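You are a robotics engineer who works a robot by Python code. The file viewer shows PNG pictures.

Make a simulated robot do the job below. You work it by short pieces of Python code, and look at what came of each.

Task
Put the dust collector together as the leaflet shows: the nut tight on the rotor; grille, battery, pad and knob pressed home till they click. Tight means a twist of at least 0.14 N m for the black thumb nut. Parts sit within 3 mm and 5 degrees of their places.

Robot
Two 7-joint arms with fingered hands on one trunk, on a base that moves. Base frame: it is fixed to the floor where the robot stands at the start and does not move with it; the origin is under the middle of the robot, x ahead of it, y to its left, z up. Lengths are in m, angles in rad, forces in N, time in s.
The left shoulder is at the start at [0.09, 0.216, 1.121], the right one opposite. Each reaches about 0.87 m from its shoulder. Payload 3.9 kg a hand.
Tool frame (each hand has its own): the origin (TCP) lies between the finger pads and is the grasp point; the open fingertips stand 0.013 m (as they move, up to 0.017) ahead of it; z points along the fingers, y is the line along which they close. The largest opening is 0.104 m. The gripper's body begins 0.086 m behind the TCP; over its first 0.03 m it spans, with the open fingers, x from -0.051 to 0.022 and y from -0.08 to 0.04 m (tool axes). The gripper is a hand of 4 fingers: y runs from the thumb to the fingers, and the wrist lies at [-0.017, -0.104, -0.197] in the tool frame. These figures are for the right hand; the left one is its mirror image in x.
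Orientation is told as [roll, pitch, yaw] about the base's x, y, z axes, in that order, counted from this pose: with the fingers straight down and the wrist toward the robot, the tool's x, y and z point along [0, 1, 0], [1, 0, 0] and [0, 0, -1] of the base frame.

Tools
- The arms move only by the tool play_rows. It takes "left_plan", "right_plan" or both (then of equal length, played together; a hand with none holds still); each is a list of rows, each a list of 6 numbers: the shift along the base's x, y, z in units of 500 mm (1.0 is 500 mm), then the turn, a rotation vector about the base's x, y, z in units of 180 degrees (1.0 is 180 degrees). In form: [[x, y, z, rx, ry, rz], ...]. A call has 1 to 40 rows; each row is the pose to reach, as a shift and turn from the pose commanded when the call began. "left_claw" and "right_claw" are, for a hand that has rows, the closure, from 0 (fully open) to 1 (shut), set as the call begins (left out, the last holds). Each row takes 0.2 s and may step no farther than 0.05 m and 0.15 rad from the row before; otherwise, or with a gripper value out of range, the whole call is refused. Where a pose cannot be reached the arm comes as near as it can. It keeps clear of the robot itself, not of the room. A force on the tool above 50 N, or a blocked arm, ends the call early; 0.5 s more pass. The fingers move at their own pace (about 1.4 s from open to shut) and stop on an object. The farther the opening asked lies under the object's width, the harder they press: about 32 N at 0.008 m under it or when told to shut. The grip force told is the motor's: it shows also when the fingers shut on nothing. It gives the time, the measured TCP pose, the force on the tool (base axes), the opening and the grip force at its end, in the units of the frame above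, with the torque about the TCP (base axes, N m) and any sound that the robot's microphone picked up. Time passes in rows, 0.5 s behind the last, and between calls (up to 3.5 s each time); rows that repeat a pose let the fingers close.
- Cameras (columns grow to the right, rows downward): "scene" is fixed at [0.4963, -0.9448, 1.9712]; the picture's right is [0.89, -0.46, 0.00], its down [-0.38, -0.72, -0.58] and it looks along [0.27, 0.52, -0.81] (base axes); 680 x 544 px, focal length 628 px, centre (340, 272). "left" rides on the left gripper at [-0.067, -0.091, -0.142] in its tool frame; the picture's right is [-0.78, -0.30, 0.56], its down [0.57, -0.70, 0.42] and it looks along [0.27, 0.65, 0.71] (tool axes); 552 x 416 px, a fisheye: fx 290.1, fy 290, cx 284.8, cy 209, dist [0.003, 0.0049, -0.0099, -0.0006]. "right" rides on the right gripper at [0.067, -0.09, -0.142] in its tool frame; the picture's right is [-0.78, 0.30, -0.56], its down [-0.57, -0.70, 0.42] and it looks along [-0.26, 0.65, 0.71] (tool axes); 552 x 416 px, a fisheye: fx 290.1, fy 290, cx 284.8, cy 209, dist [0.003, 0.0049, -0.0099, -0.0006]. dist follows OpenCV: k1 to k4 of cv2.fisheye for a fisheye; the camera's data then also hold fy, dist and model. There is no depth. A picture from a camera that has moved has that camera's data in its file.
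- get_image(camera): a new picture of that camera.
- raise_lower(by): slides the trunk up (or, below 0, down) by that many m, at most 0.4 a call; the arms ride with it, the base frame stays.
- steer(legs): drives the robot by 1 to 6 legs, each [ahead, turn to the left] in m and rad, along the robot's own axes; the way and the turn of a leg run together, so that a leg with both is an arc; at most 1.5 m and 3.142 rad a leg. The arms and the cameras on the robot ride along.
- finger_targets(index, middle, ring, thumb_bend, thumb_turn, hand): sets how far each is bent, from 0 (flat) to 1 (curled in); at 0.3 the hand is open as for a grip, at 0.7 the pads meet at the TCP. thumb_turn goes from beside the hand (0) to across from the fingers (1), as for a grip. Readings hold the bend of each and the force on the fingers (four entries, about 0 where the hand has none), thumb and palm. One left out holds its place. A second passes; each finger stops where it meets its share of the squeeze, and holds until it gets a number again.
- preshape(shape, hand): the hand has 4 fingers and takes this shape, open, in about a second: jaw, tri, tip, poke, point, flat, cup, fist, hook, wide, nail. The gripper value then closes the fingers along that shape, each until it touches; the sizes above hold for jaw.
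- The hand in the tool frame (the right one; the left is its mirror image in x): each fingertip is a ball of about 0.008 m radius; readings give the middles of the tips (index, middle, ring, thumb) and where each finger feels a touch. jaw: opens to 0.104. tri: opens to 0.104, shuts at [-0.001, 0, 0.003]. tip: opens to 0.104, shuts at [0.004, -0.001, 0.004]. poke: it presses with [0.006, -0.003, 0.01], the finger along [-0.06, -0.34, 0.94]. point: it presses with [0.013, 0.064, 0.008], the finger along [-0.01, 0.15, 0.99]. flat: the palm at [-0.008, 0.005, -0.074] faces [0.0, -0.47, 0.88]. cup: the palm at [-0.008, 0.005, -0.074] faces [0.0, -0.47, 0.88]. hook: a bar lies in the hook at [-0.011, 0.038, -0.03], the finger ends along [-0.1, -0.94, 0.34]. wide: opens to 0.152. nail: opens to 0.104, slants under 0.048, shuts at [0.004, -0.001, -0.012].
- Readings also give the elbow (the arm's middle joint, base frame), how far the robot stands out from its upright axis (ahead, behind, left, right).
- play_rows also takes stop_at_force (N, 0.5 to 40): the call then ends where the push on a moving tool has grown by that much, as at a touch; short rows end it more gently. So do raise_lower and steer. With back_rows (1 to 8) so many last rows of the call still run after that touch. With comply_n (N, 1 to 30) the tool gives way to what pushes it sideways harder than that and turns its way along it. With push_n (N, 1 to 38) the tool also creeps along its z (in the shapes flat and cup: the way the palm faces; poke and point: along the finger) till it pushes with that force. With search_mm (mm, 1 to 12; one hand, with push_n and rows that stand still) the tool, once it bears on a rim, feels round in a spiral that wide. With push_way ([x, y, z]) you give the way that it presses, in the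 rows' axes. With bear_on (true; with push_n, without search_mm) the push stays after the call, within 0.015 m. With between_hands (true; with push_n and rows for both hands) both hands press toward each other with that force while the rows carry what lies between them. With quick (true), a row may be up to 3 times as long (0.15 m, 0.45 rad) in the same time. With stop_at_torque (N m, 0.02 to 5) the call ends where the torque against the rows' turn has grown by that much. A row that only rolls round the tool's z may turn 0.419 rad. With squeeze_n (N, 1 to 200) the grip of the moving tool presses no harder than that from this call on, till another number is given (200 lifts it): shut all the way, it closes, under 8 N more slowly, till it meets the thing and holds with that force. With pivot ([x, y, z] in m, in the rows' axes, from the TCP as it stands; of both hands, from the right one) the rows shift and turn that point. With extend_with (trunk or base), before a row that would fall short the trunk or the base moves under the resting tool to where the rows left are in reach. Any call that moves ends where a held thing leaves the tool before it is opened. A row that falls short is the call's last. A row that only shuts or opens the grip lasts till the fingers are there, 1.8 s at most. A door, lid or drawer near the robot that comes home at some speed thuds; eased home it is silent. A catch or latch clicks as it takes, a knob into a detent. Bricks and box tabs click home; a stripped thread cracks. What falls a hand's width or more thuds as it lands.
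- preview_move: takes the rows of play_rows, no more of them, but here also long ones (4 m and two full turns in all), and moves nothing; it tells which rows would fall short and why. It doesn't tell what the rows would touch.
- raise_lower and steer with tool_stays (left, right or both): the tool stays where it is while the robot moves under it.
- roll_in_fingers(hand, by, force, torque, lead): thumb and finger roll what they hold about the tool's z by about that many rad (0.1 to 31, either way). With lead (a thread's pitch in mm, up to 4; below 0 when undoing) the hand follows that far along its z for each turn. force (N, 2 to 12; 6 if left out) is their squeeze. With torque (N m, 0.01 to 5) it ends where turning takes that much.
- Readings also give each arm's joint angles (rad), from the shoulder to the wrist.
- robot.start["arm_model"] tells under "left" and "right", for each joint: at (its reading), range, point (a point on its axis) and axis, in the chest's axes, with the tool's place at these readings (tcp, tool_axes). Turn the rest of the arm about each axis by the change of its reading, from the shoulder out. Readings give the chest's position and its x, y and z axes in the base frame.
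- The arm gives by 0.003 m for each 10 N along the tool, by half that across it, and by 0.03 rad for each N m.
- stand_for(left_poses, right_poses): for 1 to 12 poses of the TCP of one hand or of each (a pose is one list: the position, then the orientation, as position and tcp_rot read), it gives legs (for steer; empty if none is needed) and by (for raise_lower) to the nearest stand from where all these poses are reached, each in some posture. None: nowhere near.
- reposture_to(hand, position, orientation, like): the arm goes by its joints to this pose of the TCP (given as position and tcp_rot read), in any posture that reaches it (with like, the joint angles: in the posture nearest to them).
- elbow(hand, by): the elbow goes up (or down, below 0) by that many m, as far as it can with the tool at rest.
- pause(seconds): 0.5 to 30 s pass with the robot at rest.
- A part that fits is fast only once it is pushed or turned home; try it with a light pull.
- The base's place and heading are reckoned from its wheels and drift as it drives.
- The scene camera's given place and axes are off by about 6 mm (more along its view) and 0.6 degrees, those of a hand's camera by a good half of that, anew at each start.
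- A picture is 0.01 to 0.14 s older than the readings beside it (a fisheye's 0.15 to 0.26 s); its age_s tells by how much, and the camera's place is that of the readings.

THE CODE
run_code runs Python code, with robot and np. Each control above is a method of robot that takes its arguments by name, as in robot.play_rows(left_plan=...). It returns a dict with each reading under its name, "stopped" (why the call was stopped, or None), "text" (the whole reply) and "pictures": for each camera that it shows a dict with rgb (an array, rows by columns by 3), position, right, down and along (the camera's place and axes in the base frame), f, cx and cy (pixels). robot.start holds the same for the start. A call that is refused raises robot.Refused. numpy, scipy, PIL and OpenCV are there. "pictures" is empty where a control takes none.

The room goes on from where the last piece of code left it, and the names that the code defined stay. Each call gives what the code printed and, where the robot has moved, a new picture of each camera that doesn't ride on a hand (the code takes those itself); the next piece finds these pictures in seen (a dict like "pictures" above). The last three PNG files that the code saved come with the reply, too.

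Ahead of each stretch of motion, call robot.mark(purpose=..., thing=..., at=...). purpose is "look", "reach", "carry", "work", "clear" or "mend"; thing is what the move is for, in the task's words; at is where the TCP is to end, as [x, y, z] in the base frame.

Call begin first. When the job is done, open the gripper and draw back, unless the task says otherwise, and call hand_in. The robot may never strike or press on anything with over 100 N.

Request:
begin()

```text
The code runs in /workdir/runs/start0.
time_s: 0.0
left_position: [0.5906, 0.0121, 1.1177]
left_tcp_rot: [0.0, 0.001, 0.001]
left_ft_force: [-0.5, -0.1, -0.4]
left_moment: [0.0, -0.04, -0.03]
left_finger_gap: 0.1037
left_gripper_force: 0.0
left_shape: jaw
left_bend: [0.3, 0.3, 0.3, 0.3, 0.98]
left_finger forces: [0.0, 0.0, 0.1, 0.0, 0.0, 0.0]
left_fingertips: [[-0.0112, 0.0587, 0.003], [0.0109, 0.0599, 0.0041], [0.0355, 0.0602, 0.0006], [-0.0001, -0.0603, 0.0012]]
left_joint angles: [1.775, 0.873, -1.101, 1.447, -1.81, 1.548, -2.194]
left_elbow: [0.3373, 0.3259, 1.2246]
right_position: [0.4005, -0.4546, 1.0875]
right_tcp_rot: [-0.002, -0.001, 0.0]
right_ft_force: [0.0, -0.3, 0.0]
right_moment: [0.01, 0.0, 0.03]
right_finger_gap: 0.1036
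right_gripper_force: 0.0
right_shape: jaw
right_bend: [0.3, 0.3, 0.3, 0.3, 0.98]
right_finger forces: [0.0, 0.0, 0.1, 0.0, 0.0, 0.0]
right_fingertips: [[0.0117, 0.0586, 0.0027], [-0.0114, 0.06, 0.0045], [-0.0348, 0.0597, -0.0007], [0.0001, -0.0603, 0.0011]]
right_joint angles: [-0.084, 1.197, 0.885, 2.236, 1.44, -1.831, 0.358]
right_elbow: [0.0753, -0.5024, 1.0116]
trunk travel left (down, up): [-0.55, 0.39]
robot x, y, heading: [0.0022, 0.0011, -0.003]
stands out: [0.668, 0.235, 0.396, 0.57]
chest position: [0.0005, 0.0007, 1.0979]
chest axes: [[1.0, 0.0, -0.0002], [0.0, 1.0, 0.0001], [0.0002, -0.0001, 1.0]]
at 0 s; pictures: scene
```

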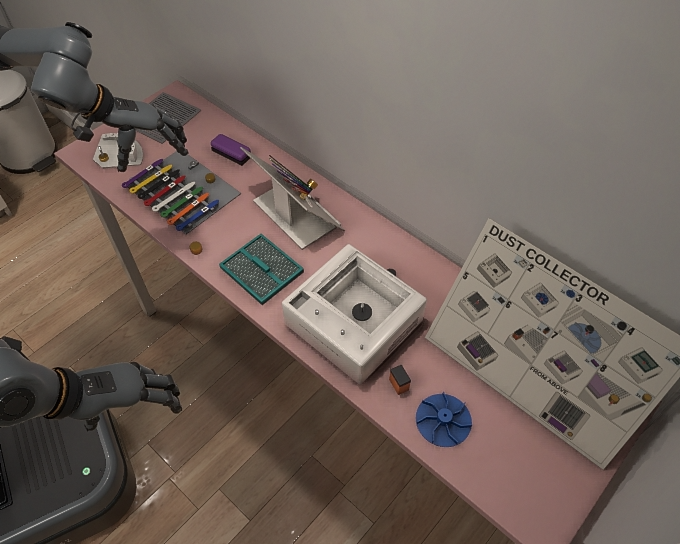

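```python
import numpy as np, cv2, json
from PIL import Image
print(robot.start.keys())
print({k:(v if k!='rgb' else v.shape) for k,v in robot.start['pictures']['scene'].items()})
print(robot.start['arm_model'])
def save(img,name,box=None,s=1):
    im=Image.fromarray(img)
    if box: im=im.crop(box)
    if s!=1: im=im.resize((int(im.width*s),int(im.height*s)),Image.LANCZOS)
    im.save(name)
sc=robot.start['pictures']['scene']
save(sc['rgb'],'a.png',(420,210,680,480),4)
L=robot.get_image(camera='left');R=robot.get_image(camera='right')
print(L.keys())
```

```text
dict_keys(['stopped', 'text', 'time_s', 'left_position', 'left_tcp_rot', 'left_ft_force', 'left_moment', 'left_finger_gap', 'left_gripper_force', 'left_shape', 'left_bend', 'left_finger forces', 'left_fingertips', 'left_joint angles', 'left_elbow', 'right_position', 'right_tcp_rot', 'right_ft_force', 'right_moment', 'right_finger_gap', 'right_gripper_force', 'right_shape', 'right_bend', 'right_finger forces', 'right_fingertips', 'right_joint angles', 'right_elbow', 'trunk travel left (down, up)', 'robot x, y, heading', 'stands out', 'chest position', 'chest axes', 'pictures', 'arm_model'])
{'position': array([ 0.4963, -0.9448,  1.9712]), 'right': array([ 0.8856, -0.4645,  0.    ]), 'down': array([-0.3772, -0.7192, -0.5835]), 'along': array([ 0.271 ,  0.5167, -0.8121]), 'f': 628.4, 'cx': 340.0, 'cy': 272.0, 'age_s': 0.072, 'rgb': (544, 680, 3)}
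{'left': {'at': [1.775, 0.87249, -1.10165, 1.44723, -1.80938, 1.54758, -2.1937], 'range': [[-1.15192, 2.96706], [-0.40143, 2.56563], [-2.56563, 2.56563], [0.03491, 2.51327], [-2.86234, 2.86234], [-2.00713, 2.00713], [-3.00197, 3.00197]], 'point': [[0.0698, 0.1537, 0.0001], [0.0899, 0.2159, 0.0237], [0.1613, 0.2564, 0.0517], [0.3393, 0.3249, 0.1259], [0.4146, 0.2534, 0.1706], [0.4859, 0.0293, 0.2176], [0.519, 0.0293, 0.1737]], 'axis': [[0.0, -0.9554, -0.2954], [-0.203, -0.2893, 0.9355], [-0.823, -0.4672, -0.3231], [0.4209, -0.1197, -0.8992], [-0.4799, 0.8118, -0.3327], [0.6484, 0.5837, 0.4887], [-0.6019, 0.0, 0.7986]], 'slides': [False, False, False, False, False, False, False], 'tcp': [0.5903, 0.0125, 0.0211], 'tool_axes': [[-0.0002, 1.0, -0.0001], [1.0, 0.0002, 0.0001], [0.0001, -0.0001, -1.0]]}, 'right': {'at': [-0.0843, 1.19764, 0.88575, 2.23577, 1.43937, -1.83015, 0.35867], 'range': [[-1.15192, 2.96706], [-0.40143, 2.56563], [-2.56563, 2.56563], [0.03491, 2.51327], [-2.86234, 2.86234], [-2.00713, 2.00713], [-3.00197, 3.00197]], 'point': [[0.0698, -0.1534, 0.0001], [0.0681, -0.2229, 0.0002], [0.0635, -0.3036, -0.0312], [0.0732, -0.5009, -0.0847], [0.1465, -0.4912, 0.0009], [0.2956, -0.4702, 0.1876], [0.3287, -0.4702, 0.1436]], 'axis': [[0.0, -0.9553, 0.2956], [-0.9965, 0.0249, 0.0803], [-0.0524, -0.9306, -0.3623], [-0.7301, -0.2118, 0.6497], [0.5685, 0.3393, 0.7494], [0.2802, -0.9364, 0.2113], [0.6018, -0.0001, -0.7986]], 'slides': [False, False, False, False, False, False, False], 'tcp': [0.4, -0.4534, -0.009], 'tool_axes': [[0.0001, 1.0, -0.0001], [1.0, -0.0001, 0.0], [0.0, -0.0001, -1.0]]}}
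dict_keys(['stopped', 'text', 'taken', 'pictures'])
at 0 s; pictures: a.png
```

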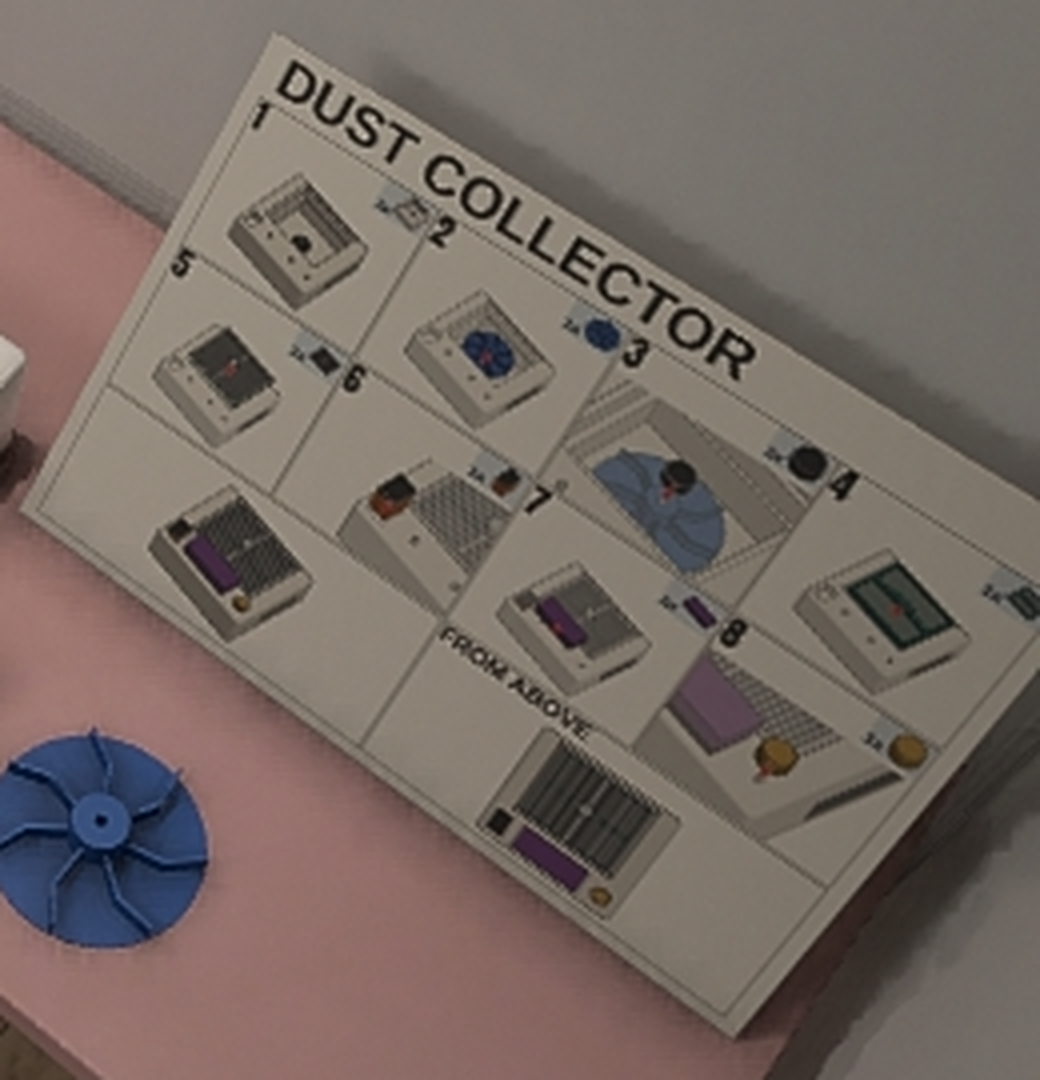

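```python
print({k:(v if k!='rgb' else v.shape) for k,v in L['pictures']['left'].items()})
save(L['pictures']['left']['rgb'],'l.png',None,2)
save(R['pictures']['right']['rgb'],'r.png',None,2)
save(sc['rgb'],'a.png',(50,70,370,320),4)
```

```text
{'position': array([ 0.4999, -0.0532,  1.2601]), 'right': array([-0.2964, -0.7762, -0.5565]), 'down': array([-0.7013,  0.5724, -0.4249]), 'along': array([ 0.6483,  0.2643, -0.714 ]), 'f': 290.1, 'cx': 284.8, 'cy': 209.0, 'fy': 290.0, 'dist': array([ 0.003 ,  0.0049, -0.0099, -0.0006]), 'model': 'fisheye', 'age_s': 0.177, 'rgb': (416, 552, 3)}
at 0 s; pictures: l.png, r.png, a.png
```

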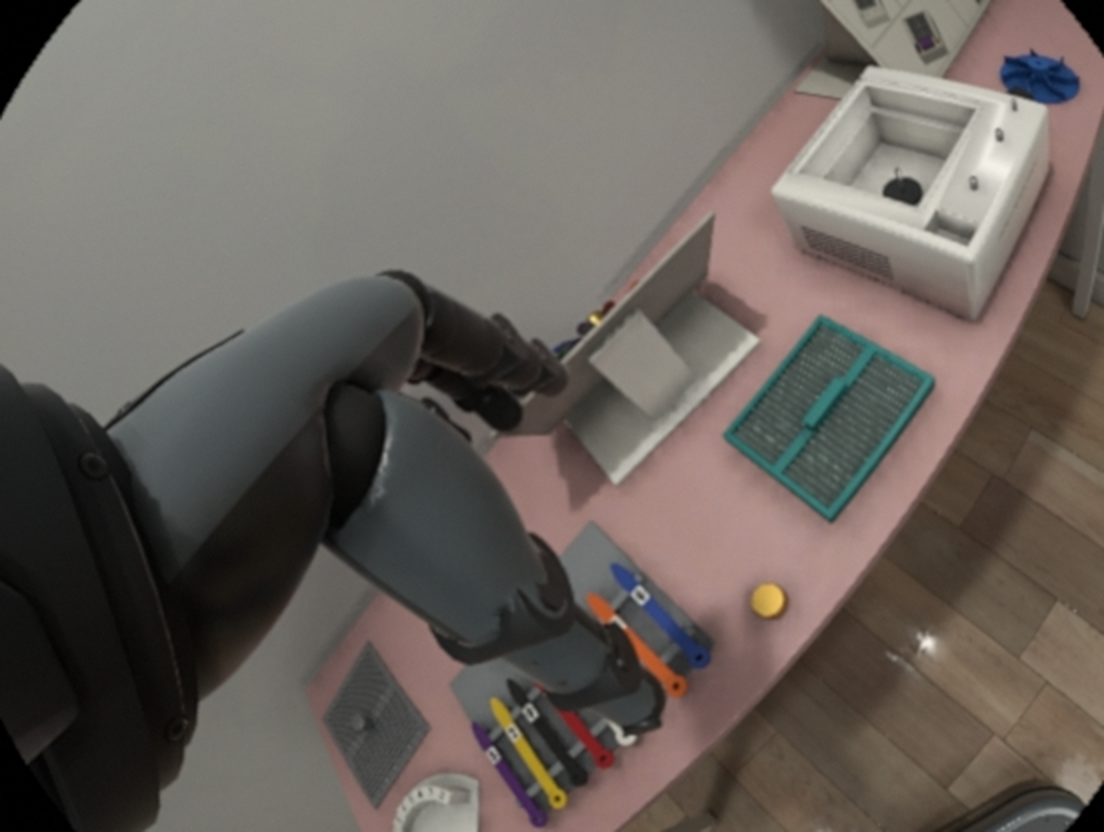

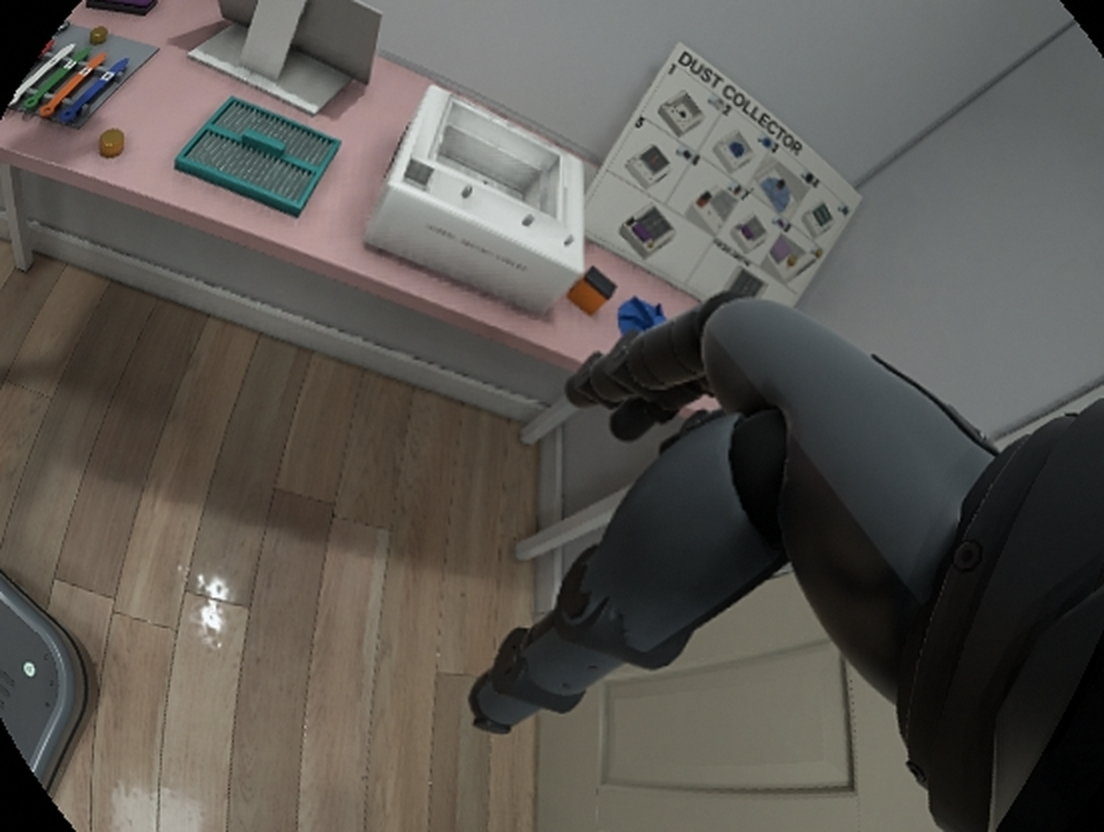

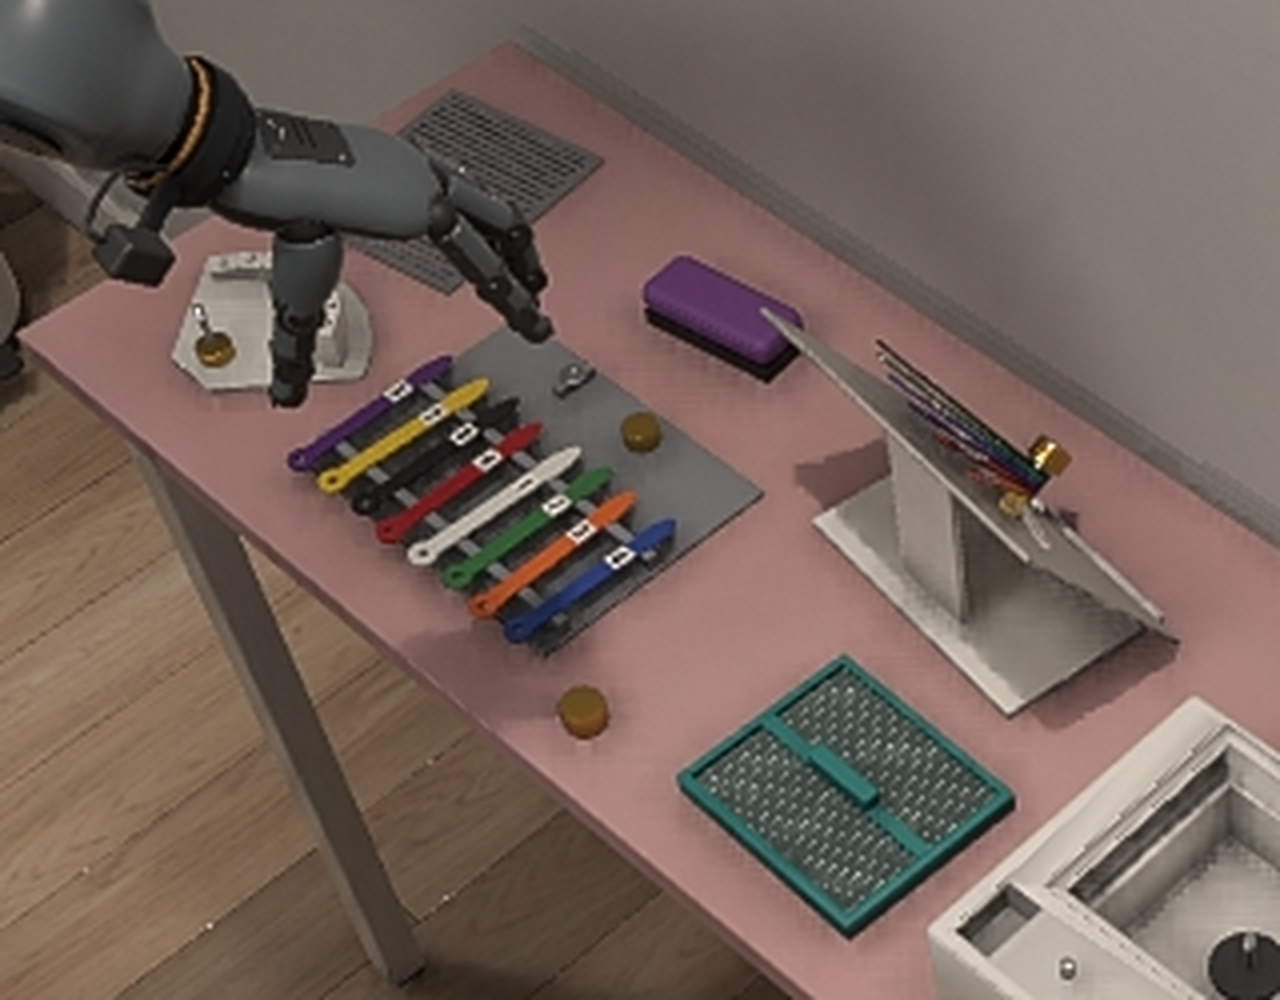

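```python
from scipy.spatial.transform import Rotation as Rot
from scipy.optimize import least_squares
def ray(p,u,v):
    if p.get('model')=='fisheye':
        K=np.array([[p['f'],0,p['cx']],[0,p['fy'],p['cy']],[0,0,1.]])
        xd=(u-p['cx'])/p['f']; yd=(v-p['cy'])/p['fy']; td=np.hypot(xd,yd); t=td; k=p['dist']
        for _ in range(20):
            t=t-(t*(1+k[0]*t**2+k[1]*t**4+k[2]*t**6+k[3]*t**8)-td)/(1+3*k[0]*t**2+5*k[1]*t**4+7*k[2]*t**6+9*k[3]*t**8)
        d=np.array([np.sin(t)*xd/max(td,1e-9),np.sin(t)*yd/max(td,1e-9),np.cos(t)])
    else:
        d=np.array([(u-p['cx'])/p['f'],(v-p['cy'])/p['f'],1.])
    w=d[0]*np.array(p['right'])+d[1]*np.array(p['down'])+d[2]*np.array(p['along'])
    return np.array(p['position']),w/np.linalg.norm(w)
def proj(p,X):
    X=np.atleast_2d(np.array(X,float))-np.array(p['position'])
    x=X@np.array(p['right']);y=X@np.array(p['down']);z=X@np.array(p['along'])
    if p.get('model')=='fisheye':
        r=np.hypot(x,y);t=np.arctan2(r,z);k=p['dist'];td=t*(1+k[0]*t**2+k[1]*t**4+k[2]*t**6+k[3]*t**8)
        return np.stack([p['cx']+p['f']*td*x/np.maximum(r,1e-9),p['cy']+p['fy']*td*y/np.maximum(r,1e-9)],1)
    return np.stack([p['cx']+p['f']*x/z,p['cy']+p['f']*y/z],1)
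def onz(p,u,v,z):
    o,d=ray(p,u,v);return o+d*(z-o[2])/d[2]
def tri(obs):
    A=np.zeros((3,3));b=np.zeros(3)
    rs=[ray(*o) for o in obs]
    for o,d in rs:
        M=np.eye(3)-np.outer(d,d);A+=M;b+=M@o
    X=np.linalg.solve(A,b)
    return X,[round(float(np.linalg.norm((np.eye(3)-np.outer(d,d))@(X-o)))*1000,1) for o,d in rs]
np.set_printoptions(precision=4,suppress=True)
L0=L['pictures']['left'];R0=R['pictures']['right']
def zoom(p,name,box,s,grid=None,marks=None):
    from PIL import ImageDraw
    img=p['rgb'] if isinstance(p,dict) else p
    im=Image.fromarray(img).crop(box); im=im.resize((int(im.width*s),int(im.height*s)),Image.BICUBIC)
    d=ImageDraw.Draw(im)
    if grid:
        for x in range((box[0]//grid+1)*grid,box[2],grid):
            X=(x+.5-box[0])*s; d.line([(X,0),(X,8)],fill=(255,255,0)); d.text((X+2,8),str(x),fill=(255,255,0))
        for y in range((box[1]//grid+1)*grid,box[3],grid):
            Y=(y+.5-box[1])*s; d.line([(0,Y),(8,Y)],fill=(255,255,0)); d.text((10,Y-4),str(y),fill=(255,255,0))
    if marks is not None:
        for m in marks:
            X=(m[0]+.5-box[0])*s;Y=(m[1]+.5-box[1])*s
            d.ellipse([X-2,Y-2,X+2,Y+2],fill=(255,0,0))
    im.save(name)
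zoom(sc,'a.png',(270,230,490,460),5,20)
zoom(R0,'r.png',(170,10,440,190),5,20)
zoom(L0,'l.png',(340,0,552,270),5,20)
```

```text
at 0 s; pictures: a.png, r.png, l.png
```

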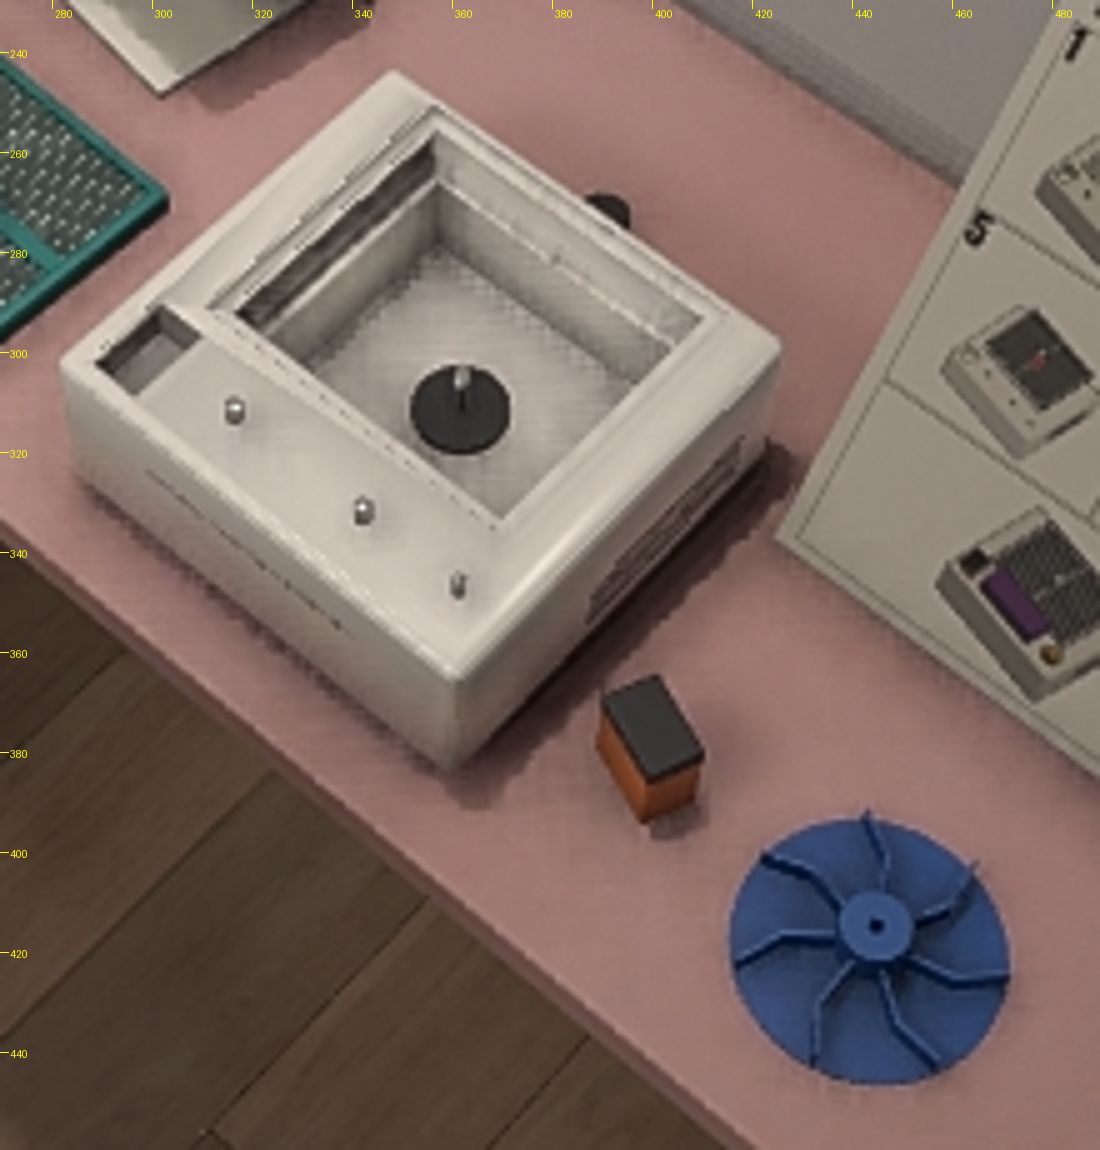

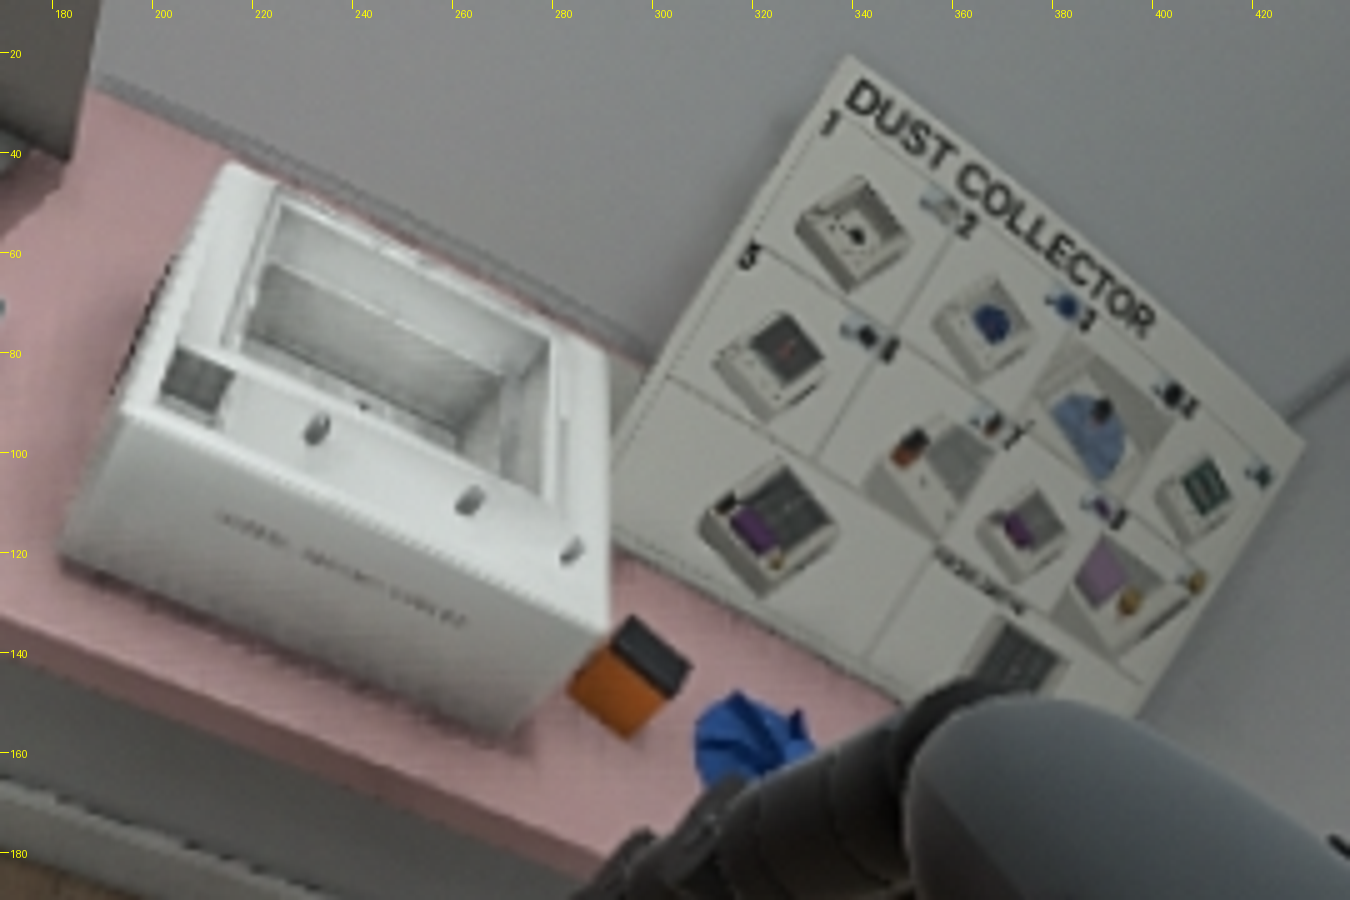

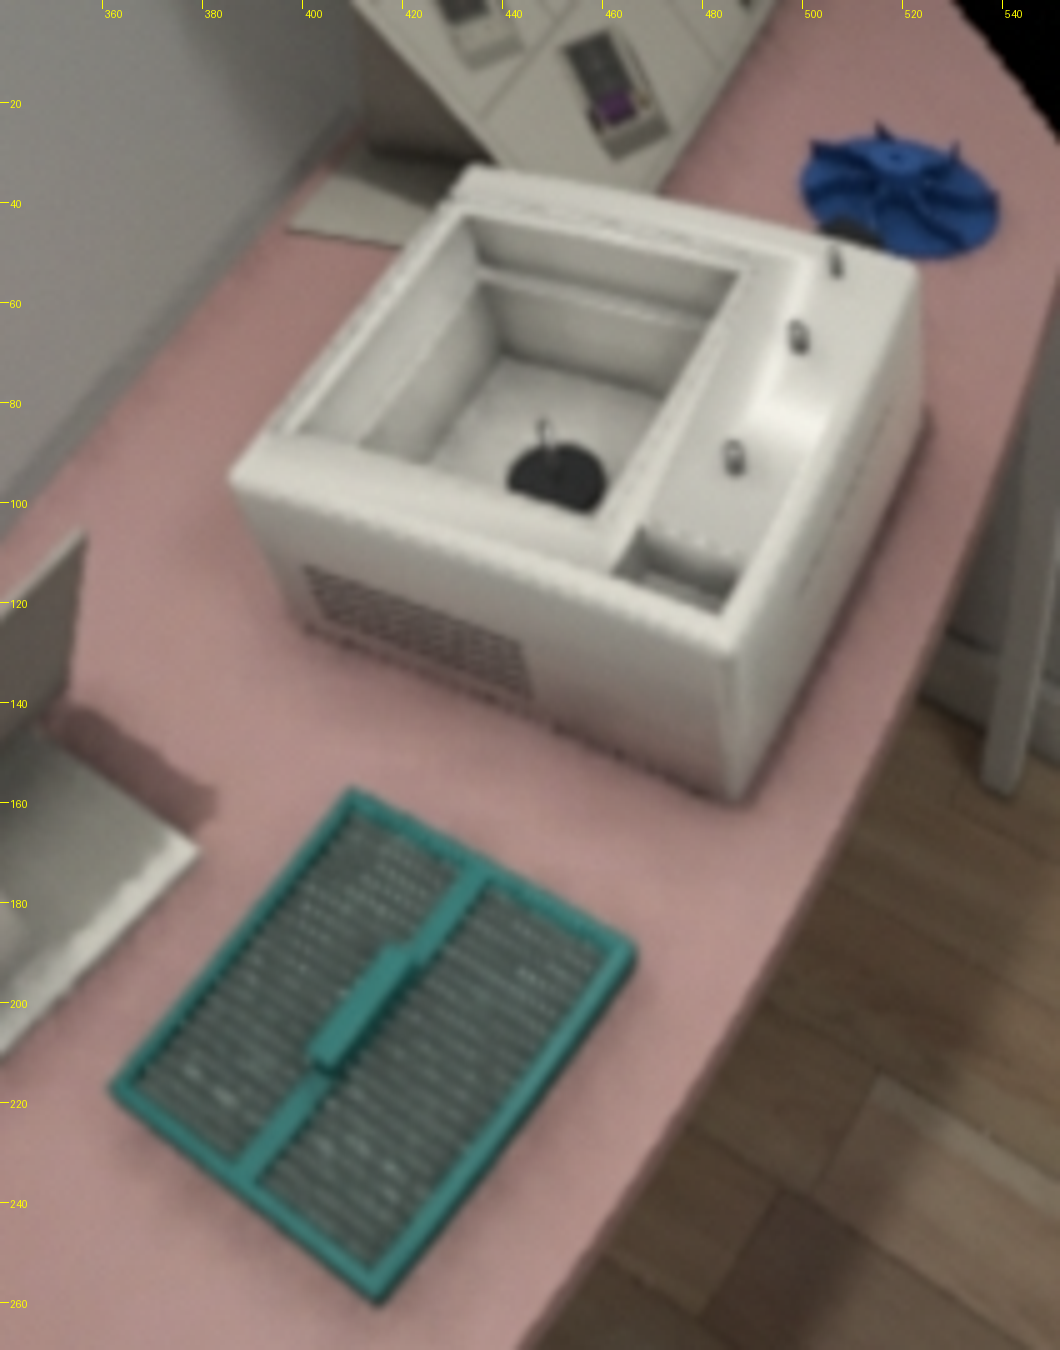

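```python
def S(x,y): return (sc,270+x/5-.5,230+y/5-.5)
def Rr(x,y): return (R0,170+x/5-.5,10+y/5-.5)
def Ll(x,y): return (L0,340+x/5-.5,0+y/5-.5)
pts={'stud1':[S(235,405),Rr(320,420),Ll(734,447)],
'stud2':[S(364,505),Rr(474,492),Ll(797,328)],
'stud3':[S(459,578),Rr(577,542),Ll(835,255)],
'spindle_top':[S(463,370),Rr(364,405),Ll(542,425)],
'motor':[S(461,409),Ll(557,478)],
'rotor_top':[S(876,926),Ll(897,157)],
'h_nl':[S(63,362),Rr(124,410),Ll(735,648)],
'h_nr':[S(456,678),Rr(608,633),Ll(917,265)],
'h_fl':[S(393,71),Rr(230,163),Ll(232,478)],
'h_fr':[S(780,343),Rr(606,352),Ll(472,166)],
'h_nl_bot':[Rr(62,556),Ll(738,800)],
'h_nr_bot':[S(447,770),Rr(510,735)],
'filt_fr':[S(168,198),(R0,339/2-.5,143/2-.5),Ll(352,790)],
'batt':[S(653,727),Rr(650,655)],
'knob':[(sc,50+584/4-.5,70+705/4-.5),(R0,112/2-.5,137/2-.5),(L0,767/2-.5,600/2-.5)],
'stand_corner':[S(162,93),(R0,318/2-.5,111/2-.5),Ll(199,850)],
}
for k,v in pts.items(): print(k,*tri(v))
def ortho(p,z,xr,yr,res=0.0005):
    # image: up=+x, left=+y
    xs=np.arange(xr[1],xr[0],-res);ys=np.arange(yr[1],yr[0],-res)
    X,Y=np.meshgrid(xs,ys,indexing='ij')
    uv=proj(p,np.stack([X.ravel(),Y.ravel(),np.full(X.size,z)],1)).astype(np.float32)
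    return cv2.remap(p['rgb'],uv[:,0].reshape(X.shape),uv[:,1].reshape(X.shape),cv2.INTER_CUBIC)
def osave(p,z,xr,yr,name,res=0.0005,g=0.02,marks=None,gain=1.0):
    from PIL import ImageDraw
    a=ortho(p,z,xr,yr,res)
    if gain!=1: a=(255*np.clip(a/255.,0,1)**(1/gain)).astype(np.uint8)
    im=Image.fromarray(a);d=ImageDraw.Draw(im)
    for x in np.arange(np.ceil(xr[0]/g)*g,xr[1],g):
        Y=(xr[1]-x)/res; d.line([(0,Y),(10,Y)],fill=(255,255,0)); d.text((12,Y-5),'%.3f'%x,fill=(255,255,0))
        for y in np.arange(np.ceil(yr[0]/g)*g,yr[1],g):
            X=(yr[1]-y)/res; d.point([(X,Y),(X+1,Y),(X-1,Y),(X,Y+1),(X,Y-1)],fill=(255,255,0))
    for y in np.arange(np.ceil(yr[0]/g)*g,yr[1],g):
        X=(yr[1]-y)/res; d.line([(X,0),(X,10)],fill=(255,255,0)); d.text((X-14,12),'%.3f'%y,fill=(255,255,0))
    if marks is not None:
        for m in marks:
            X=(yr[1]-m[1])/res;Y=(xr[1]-m[0])/res
            d.line([(X-4,Y),(X+4,Y)],fill=(255,0,0));d.line([(X,Y-4),(X,Y+4)],fill=(255,0,0))
    if name: im.save(name)
    return im
```

```text
stud1 [ 0.7716 -0.323   0.8997] [4.1, 0.5, 4.3]
stud2 [ 0.7958 -0.3879  0.8996] [4.1, 1.0, 4.0]
stud3 [ 0.8127 -0.4341  0.9   ] [3.8, 1.3, 3.4]
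spindle_top [ 0.8803 -0.3202  0.844 ] [4.6, 0.8, 5.3]
motor [ 0.8797 -0.3207  0.8145] [4.7, 4.7]
rotor_top [ 0.904  -0.6083  0.8253] [3.9, 3.9]
h_nl [ 0.7205 -0.2658  0.8882] [3.2, 0.2, 3.4]
h_nr [ 0.7944 -0.4666  0.8876] [3.7, 1.3, 4.3]
h_fl [ 0.9121 -0.1948  0.8891] [3.5, 1.5, 4.4]
h_fr [ 0.9862 -0.3939  0.8898] [4.2, 1.0, 4.7]
h_nl_bot [ 0.7272 -0.2674  0.8008] [0.1, 0.1]
h_nr_bot [ 0.79   -0.4675  0.8117] [2.5, 2.5]
filt_fr [ 0.8171 -0.1582  0.8132] [5.3, 0.3, 5.4]
batt [ 0.8641 -0.5007  0.8403] [2.6, 2.6]
knob [0.6242 0.0166 0.8154] [6.0, 3.1, 4.6]
stand_corner [ 0.8419 -0.1004  0.8107] [5.6, 3.7, 4.9]
at 0 s; pictures: none, as the robot has not moved
```

```python
osave(sc,0.80,(0.5,1.15),(-0.9,0.45),'a.png',res=0.001,g=0.1)
osave(L0,0.80,(0.5,1.15),(-0.7,0.5),'l.png',res=0.001,g=0.1)
zoom(L0,'r.png',(140,300,340,416),6,20)
```

```text
at 0 s; pictures: a.png, l.png, r.png
```

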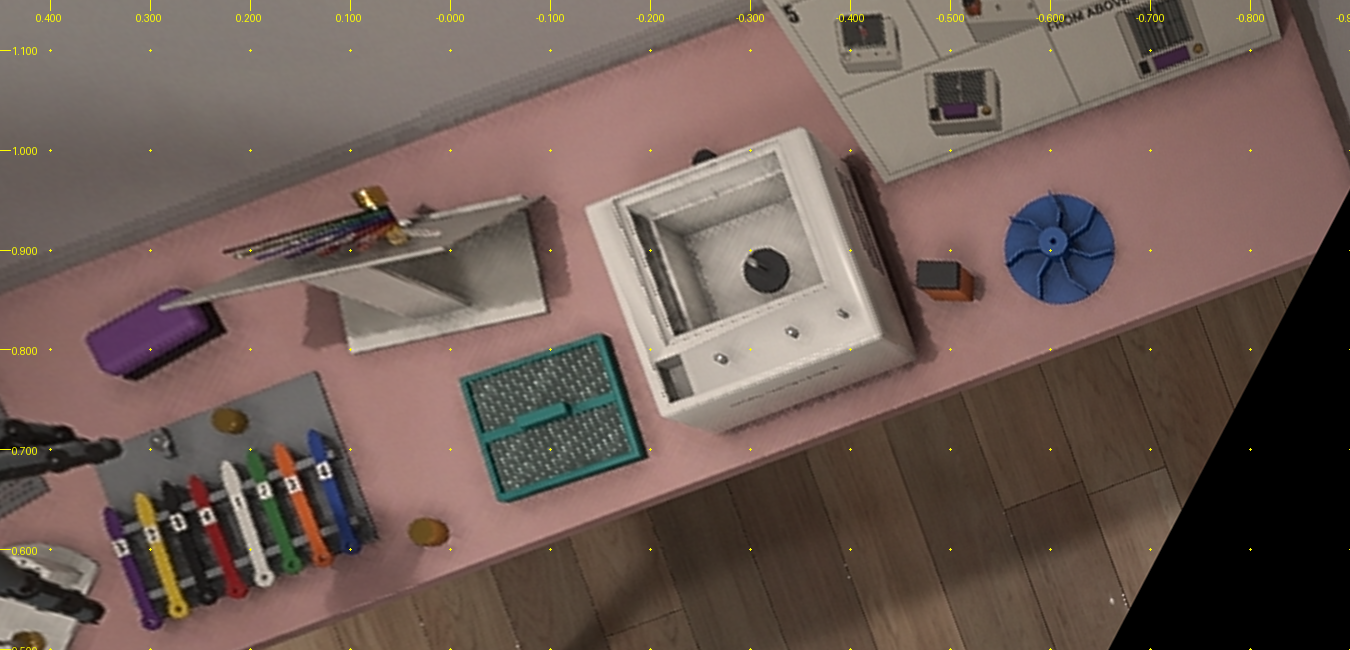

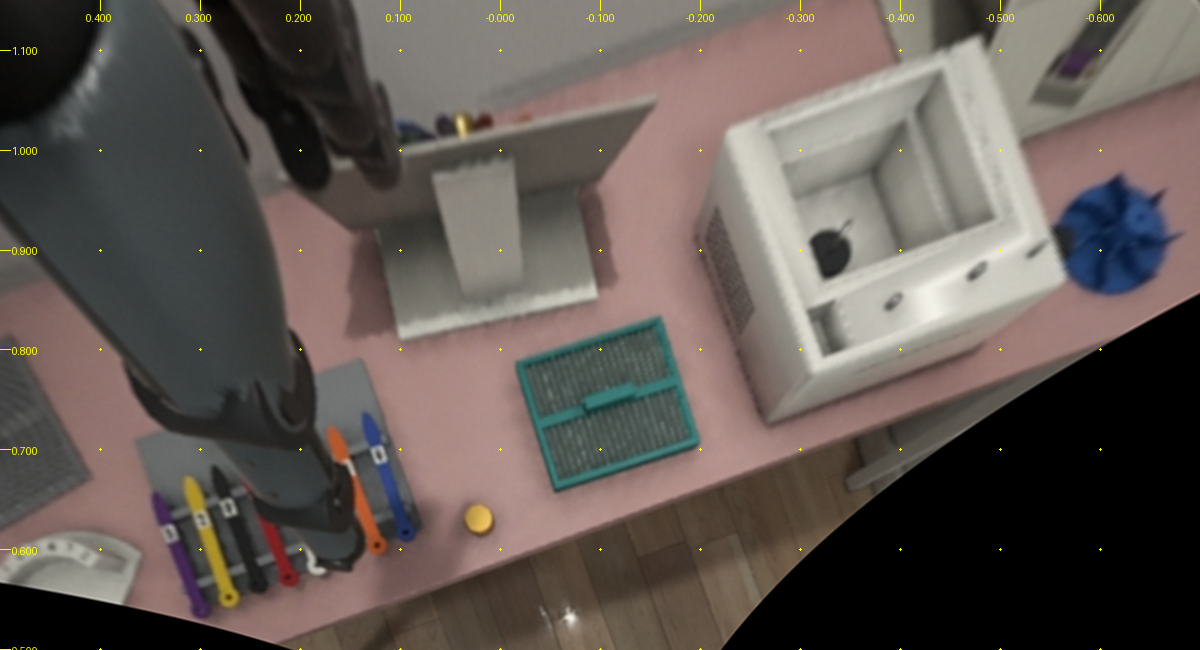

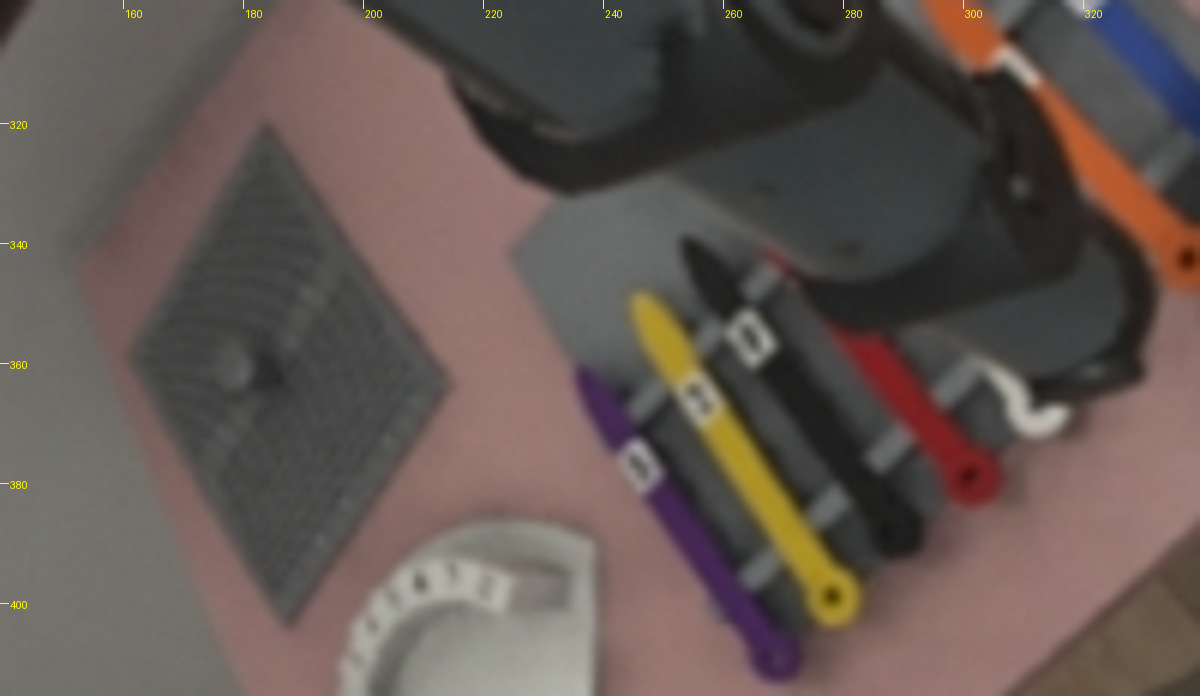

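```python
def avg(cam,n=6):
    ps=[robot.get_image(camera=cam)['pictures'][cam] for _ in range(n)]
    p=dict(ps[-1]); p['rgb']=np.round(np.mean([q['rgb'].astype(float) for q in ps],0)).astype(np.uint8); return p
sc=avg('scene',8)
# leaflet corners in scene
src=np.float32([[420+275/4,210+33/4],[690,346],[420+737/4,210+1040/4],[420+20/4,210+512/4]])
# fit via 3D plane
TL,_=tri([(sc,420+275/4-.5,210+33/4-.5),Rr(849,56)]);print(TL)
BL=onz(sc,420+20/4-.5,210+512/4-.5,0.803);BR=onz(sc,420+737/4-.5,210+1040/4-.5,0.803);print(BL,BR)
def planewarp(p,O,ex,ey,W,H):
    a,b=np.meshgrid(np.linspace(0,1,W),np.linspace(0,1,H))
    P=O+a.reshape(-1,1)*ex+b.reshape(-1,1)*ey
    uv=proj(p,P).astype(np.float32)
    return cv2.remap(p['rgb'],uv[:,0].reshape(H,W),uv[:,1].reshape(H,W),cv2.INTER_LANCZOS4)
im=planewarp(sc,TL,BR-BL,BL-TL,1500,1060)
im=np.clip(im*1.5,0,255).astype(np.uint8)
Image.fromarray(im).save('a.png')
print(robot.stand_for(right_poses=[[0.904,-0.608,0.83,0,0,0.35],[0.88,-0.32,0.84,0,0,0.35],[0.99,-0.27,0.81,0,0,0.35],[0.864,-0.5,0.83,0,0,0]]))
```

```text
[ 1.1075 -0.3854  1.0626]
[ 0.9657 -0.4372  0.803 ] [ 1.1114 -0.8325  0.803 ]
{'stopped': None, 'text': 'legs: [[0.0, -0.38], [0.4039, 0.0], [0.0, 0.38]]\nby: 0.0', 'legs': [[0.0, -0.38], [0.4039, 0.0], [0.0, 0.38]], 'by': 0.0, 'pictures': {}}
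at 0 s; pictures: scene, a.png
```

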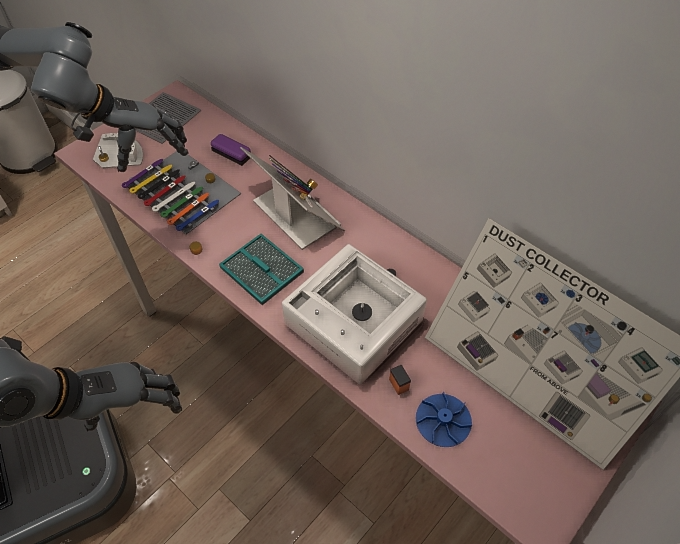

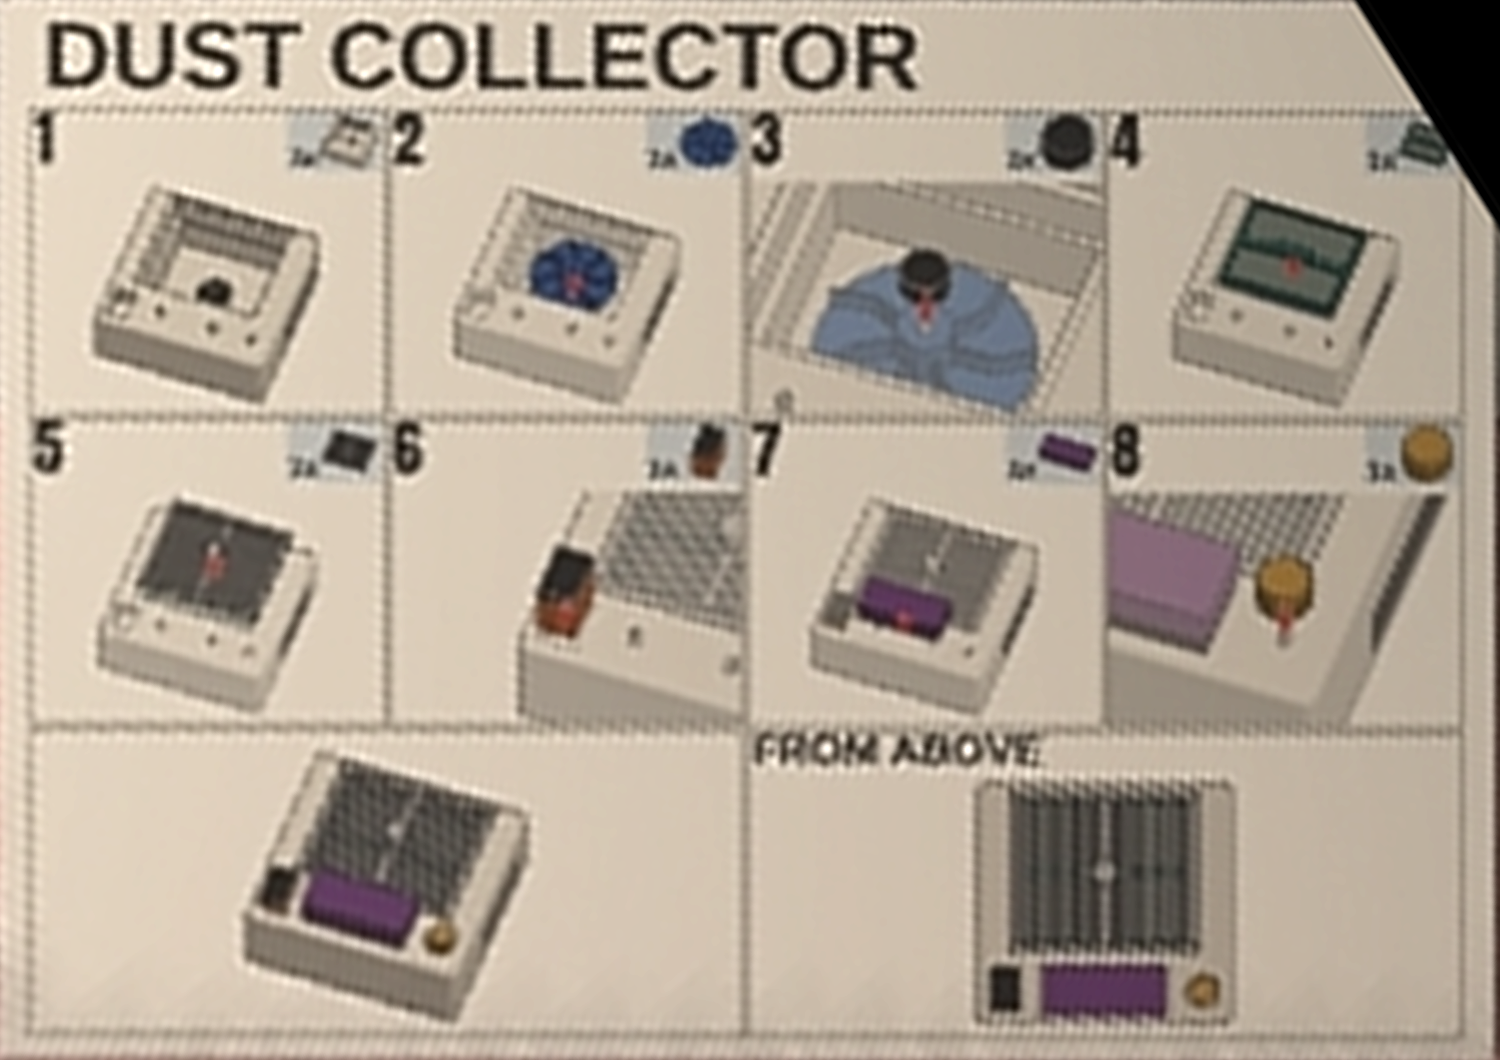

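```python
TH=np.radians(20.2)
U=np.array([np.cos(TH),np.sin(TH),0]);V=np.array([-np.sin(TH),np.cos(TH),0]);Z=np.array([0,0,1.])
def W(d,v,z): return d*U+v*V+z*Z
def T(p): return np.array([p@U,p@V,p[2]])
for k,v in pts.items(): print(k,T(tri(v)[0]))
print('nut',T(onz(sc,270+605/5-.5,230+213/5-.5,0.815)))
print('pad',T(onz(sc,50+722/4-.5,70+305/4-.5,0.825)))
print('grille',T(onz(L0,140+252/6-.5,300+372/6-.5,0.805)))
for uv in [(265,120),(452,382),(288,628),(128,357)]: print(' gc',T(onz(L0,140+uv[0]/6-.5,300+uv[1]/6-.5,0.805)))
print('stand top R',T(tri([(L0,713/2-.5,214/2-.5),(R0,382/2-.5,13/2-.5),(sc,50+1030/4-.5,70+560/4-.5)])[0]),tri([(L0,713/2-.5,214/2-.5),(R0,382/2-.5,13/2-.5),(sc,50+1030/4-.5,70+560/4-.5)])[1])
print('leaf',T(TL),T(BL),T(BR))
print('table corners',T(onz(sc,55,152,0.8)),T(onz(sc,177,80,0.8)),T(onz(sc,520,543,0.8)),T(onz(sc,612,470,0.8)))
print('base',tri([(sc,86.5,471),(R0,29/2,669/2)]))
for uv in [(135,480),(120,440),(125,515)]: print(onz(sc,*uv,0.1))
Rp=[list(W(.639,-.882,.82))+[0,0,TH],list(W(.715,-.604,.83))+[0,0,TH],list(W(.836,-.595,.81))+[0,0,TH+.9],list(W(.638,-.767,.83))+[0,0,TH+1.2],list(W(.612,-.52,.9))+[0,0,TH]]
Lp=[list(W(.655,-.355,.82))+[0,0,TH],list(W(.715,-.604,.87))+[0,0,TH],list(W(.855,.24,.82))+[0,0,TH+.5],list(W(.866,-.02,.815))+[0,0,TH],list(W(.591,-.2,.81))+[0,0,TH],list(W(.612,-.688,.9))+[0,0,TH-.7]]
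print(robot.stand_for(left_poses=[[float(x) for x in p] for p in Lp],right_poses=[[float(x) for x in p] for p in Rp])['text'])
```

```text
stud1 [ 0.6126 -0.5696  0.8997]
stud2 [ 0.6129 -0.6389  0.8996]
stud3 [ 0.6128 -0.688   0.9   ]
spindle_top [ 0.7156 -0.6045  0.844 ]
motor [ 0.7149 -0.6047  0.8145]
rotor_top [ 0.6384 -0.883   0.8253]
h_nl [ 0.5844 -0.4982  0.8882]
h_nr [ 0.5844 -0.7122  0.8876]
h_fl [ 0.7888 -0.4978  0.8891]
h_fr [ 0.7896 -0.7102  0.8898]
h_nl_bot [ 0.5902 -0.5021  0.8008]
h_nr_bot [ 0.58   -0.7115  0.8117]
filt_fr [ 0.7122 -0.4306  0.8132]
batt [ 0.638  -0.7683  0.8403]
knob [ 0.5915 -0.2     0.8154]
stand_corner [ 0.7555 -0.385   0.8107]
nut [ 0.8322 -0.5859  0.815 ]
pad [ 0.8593 -0.0178  0.825 ]
grille [0.8454 0.241  0.805 ]
 gc [0.9309 0.1731 0.805 ]
 gc [0.7691 0.1465 0.805 ]
 gc [0.7456 0.2861 0.805 ]
 gc [0.9067 0.3136 0.805 ]
stand top R [ 0.7568 -0.4082  0.9615] [4.6, 2.3, 4.1]
leaf [ 0.9063 -0.7441  1.0626] [ 0.7553 -0.7438  0.803 ] [ 0.7556 -1.165   0.803 ]
table corners [0.5467 0.3323 0.8   ] [0.9578 0.3281 0.8   ] [ 0.5415 -1.1197  0.8   ] [ 0.7667 -1.1772  0.8   ]
base (array([ 0.1478, -0.1206,  0.249 ]), [7.0, 7.0])
[ 0.2306 -0.144   0.1   ]
[ 0.2259 -0.0034  0.1   ]
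[ 0.1756 -0.228   0.1   ]
legs: [[0.0, -0.541], [0.4373, 0.0], [0.0, 0.803]]
by: 0.1
at 0 s; pictures: scene
```

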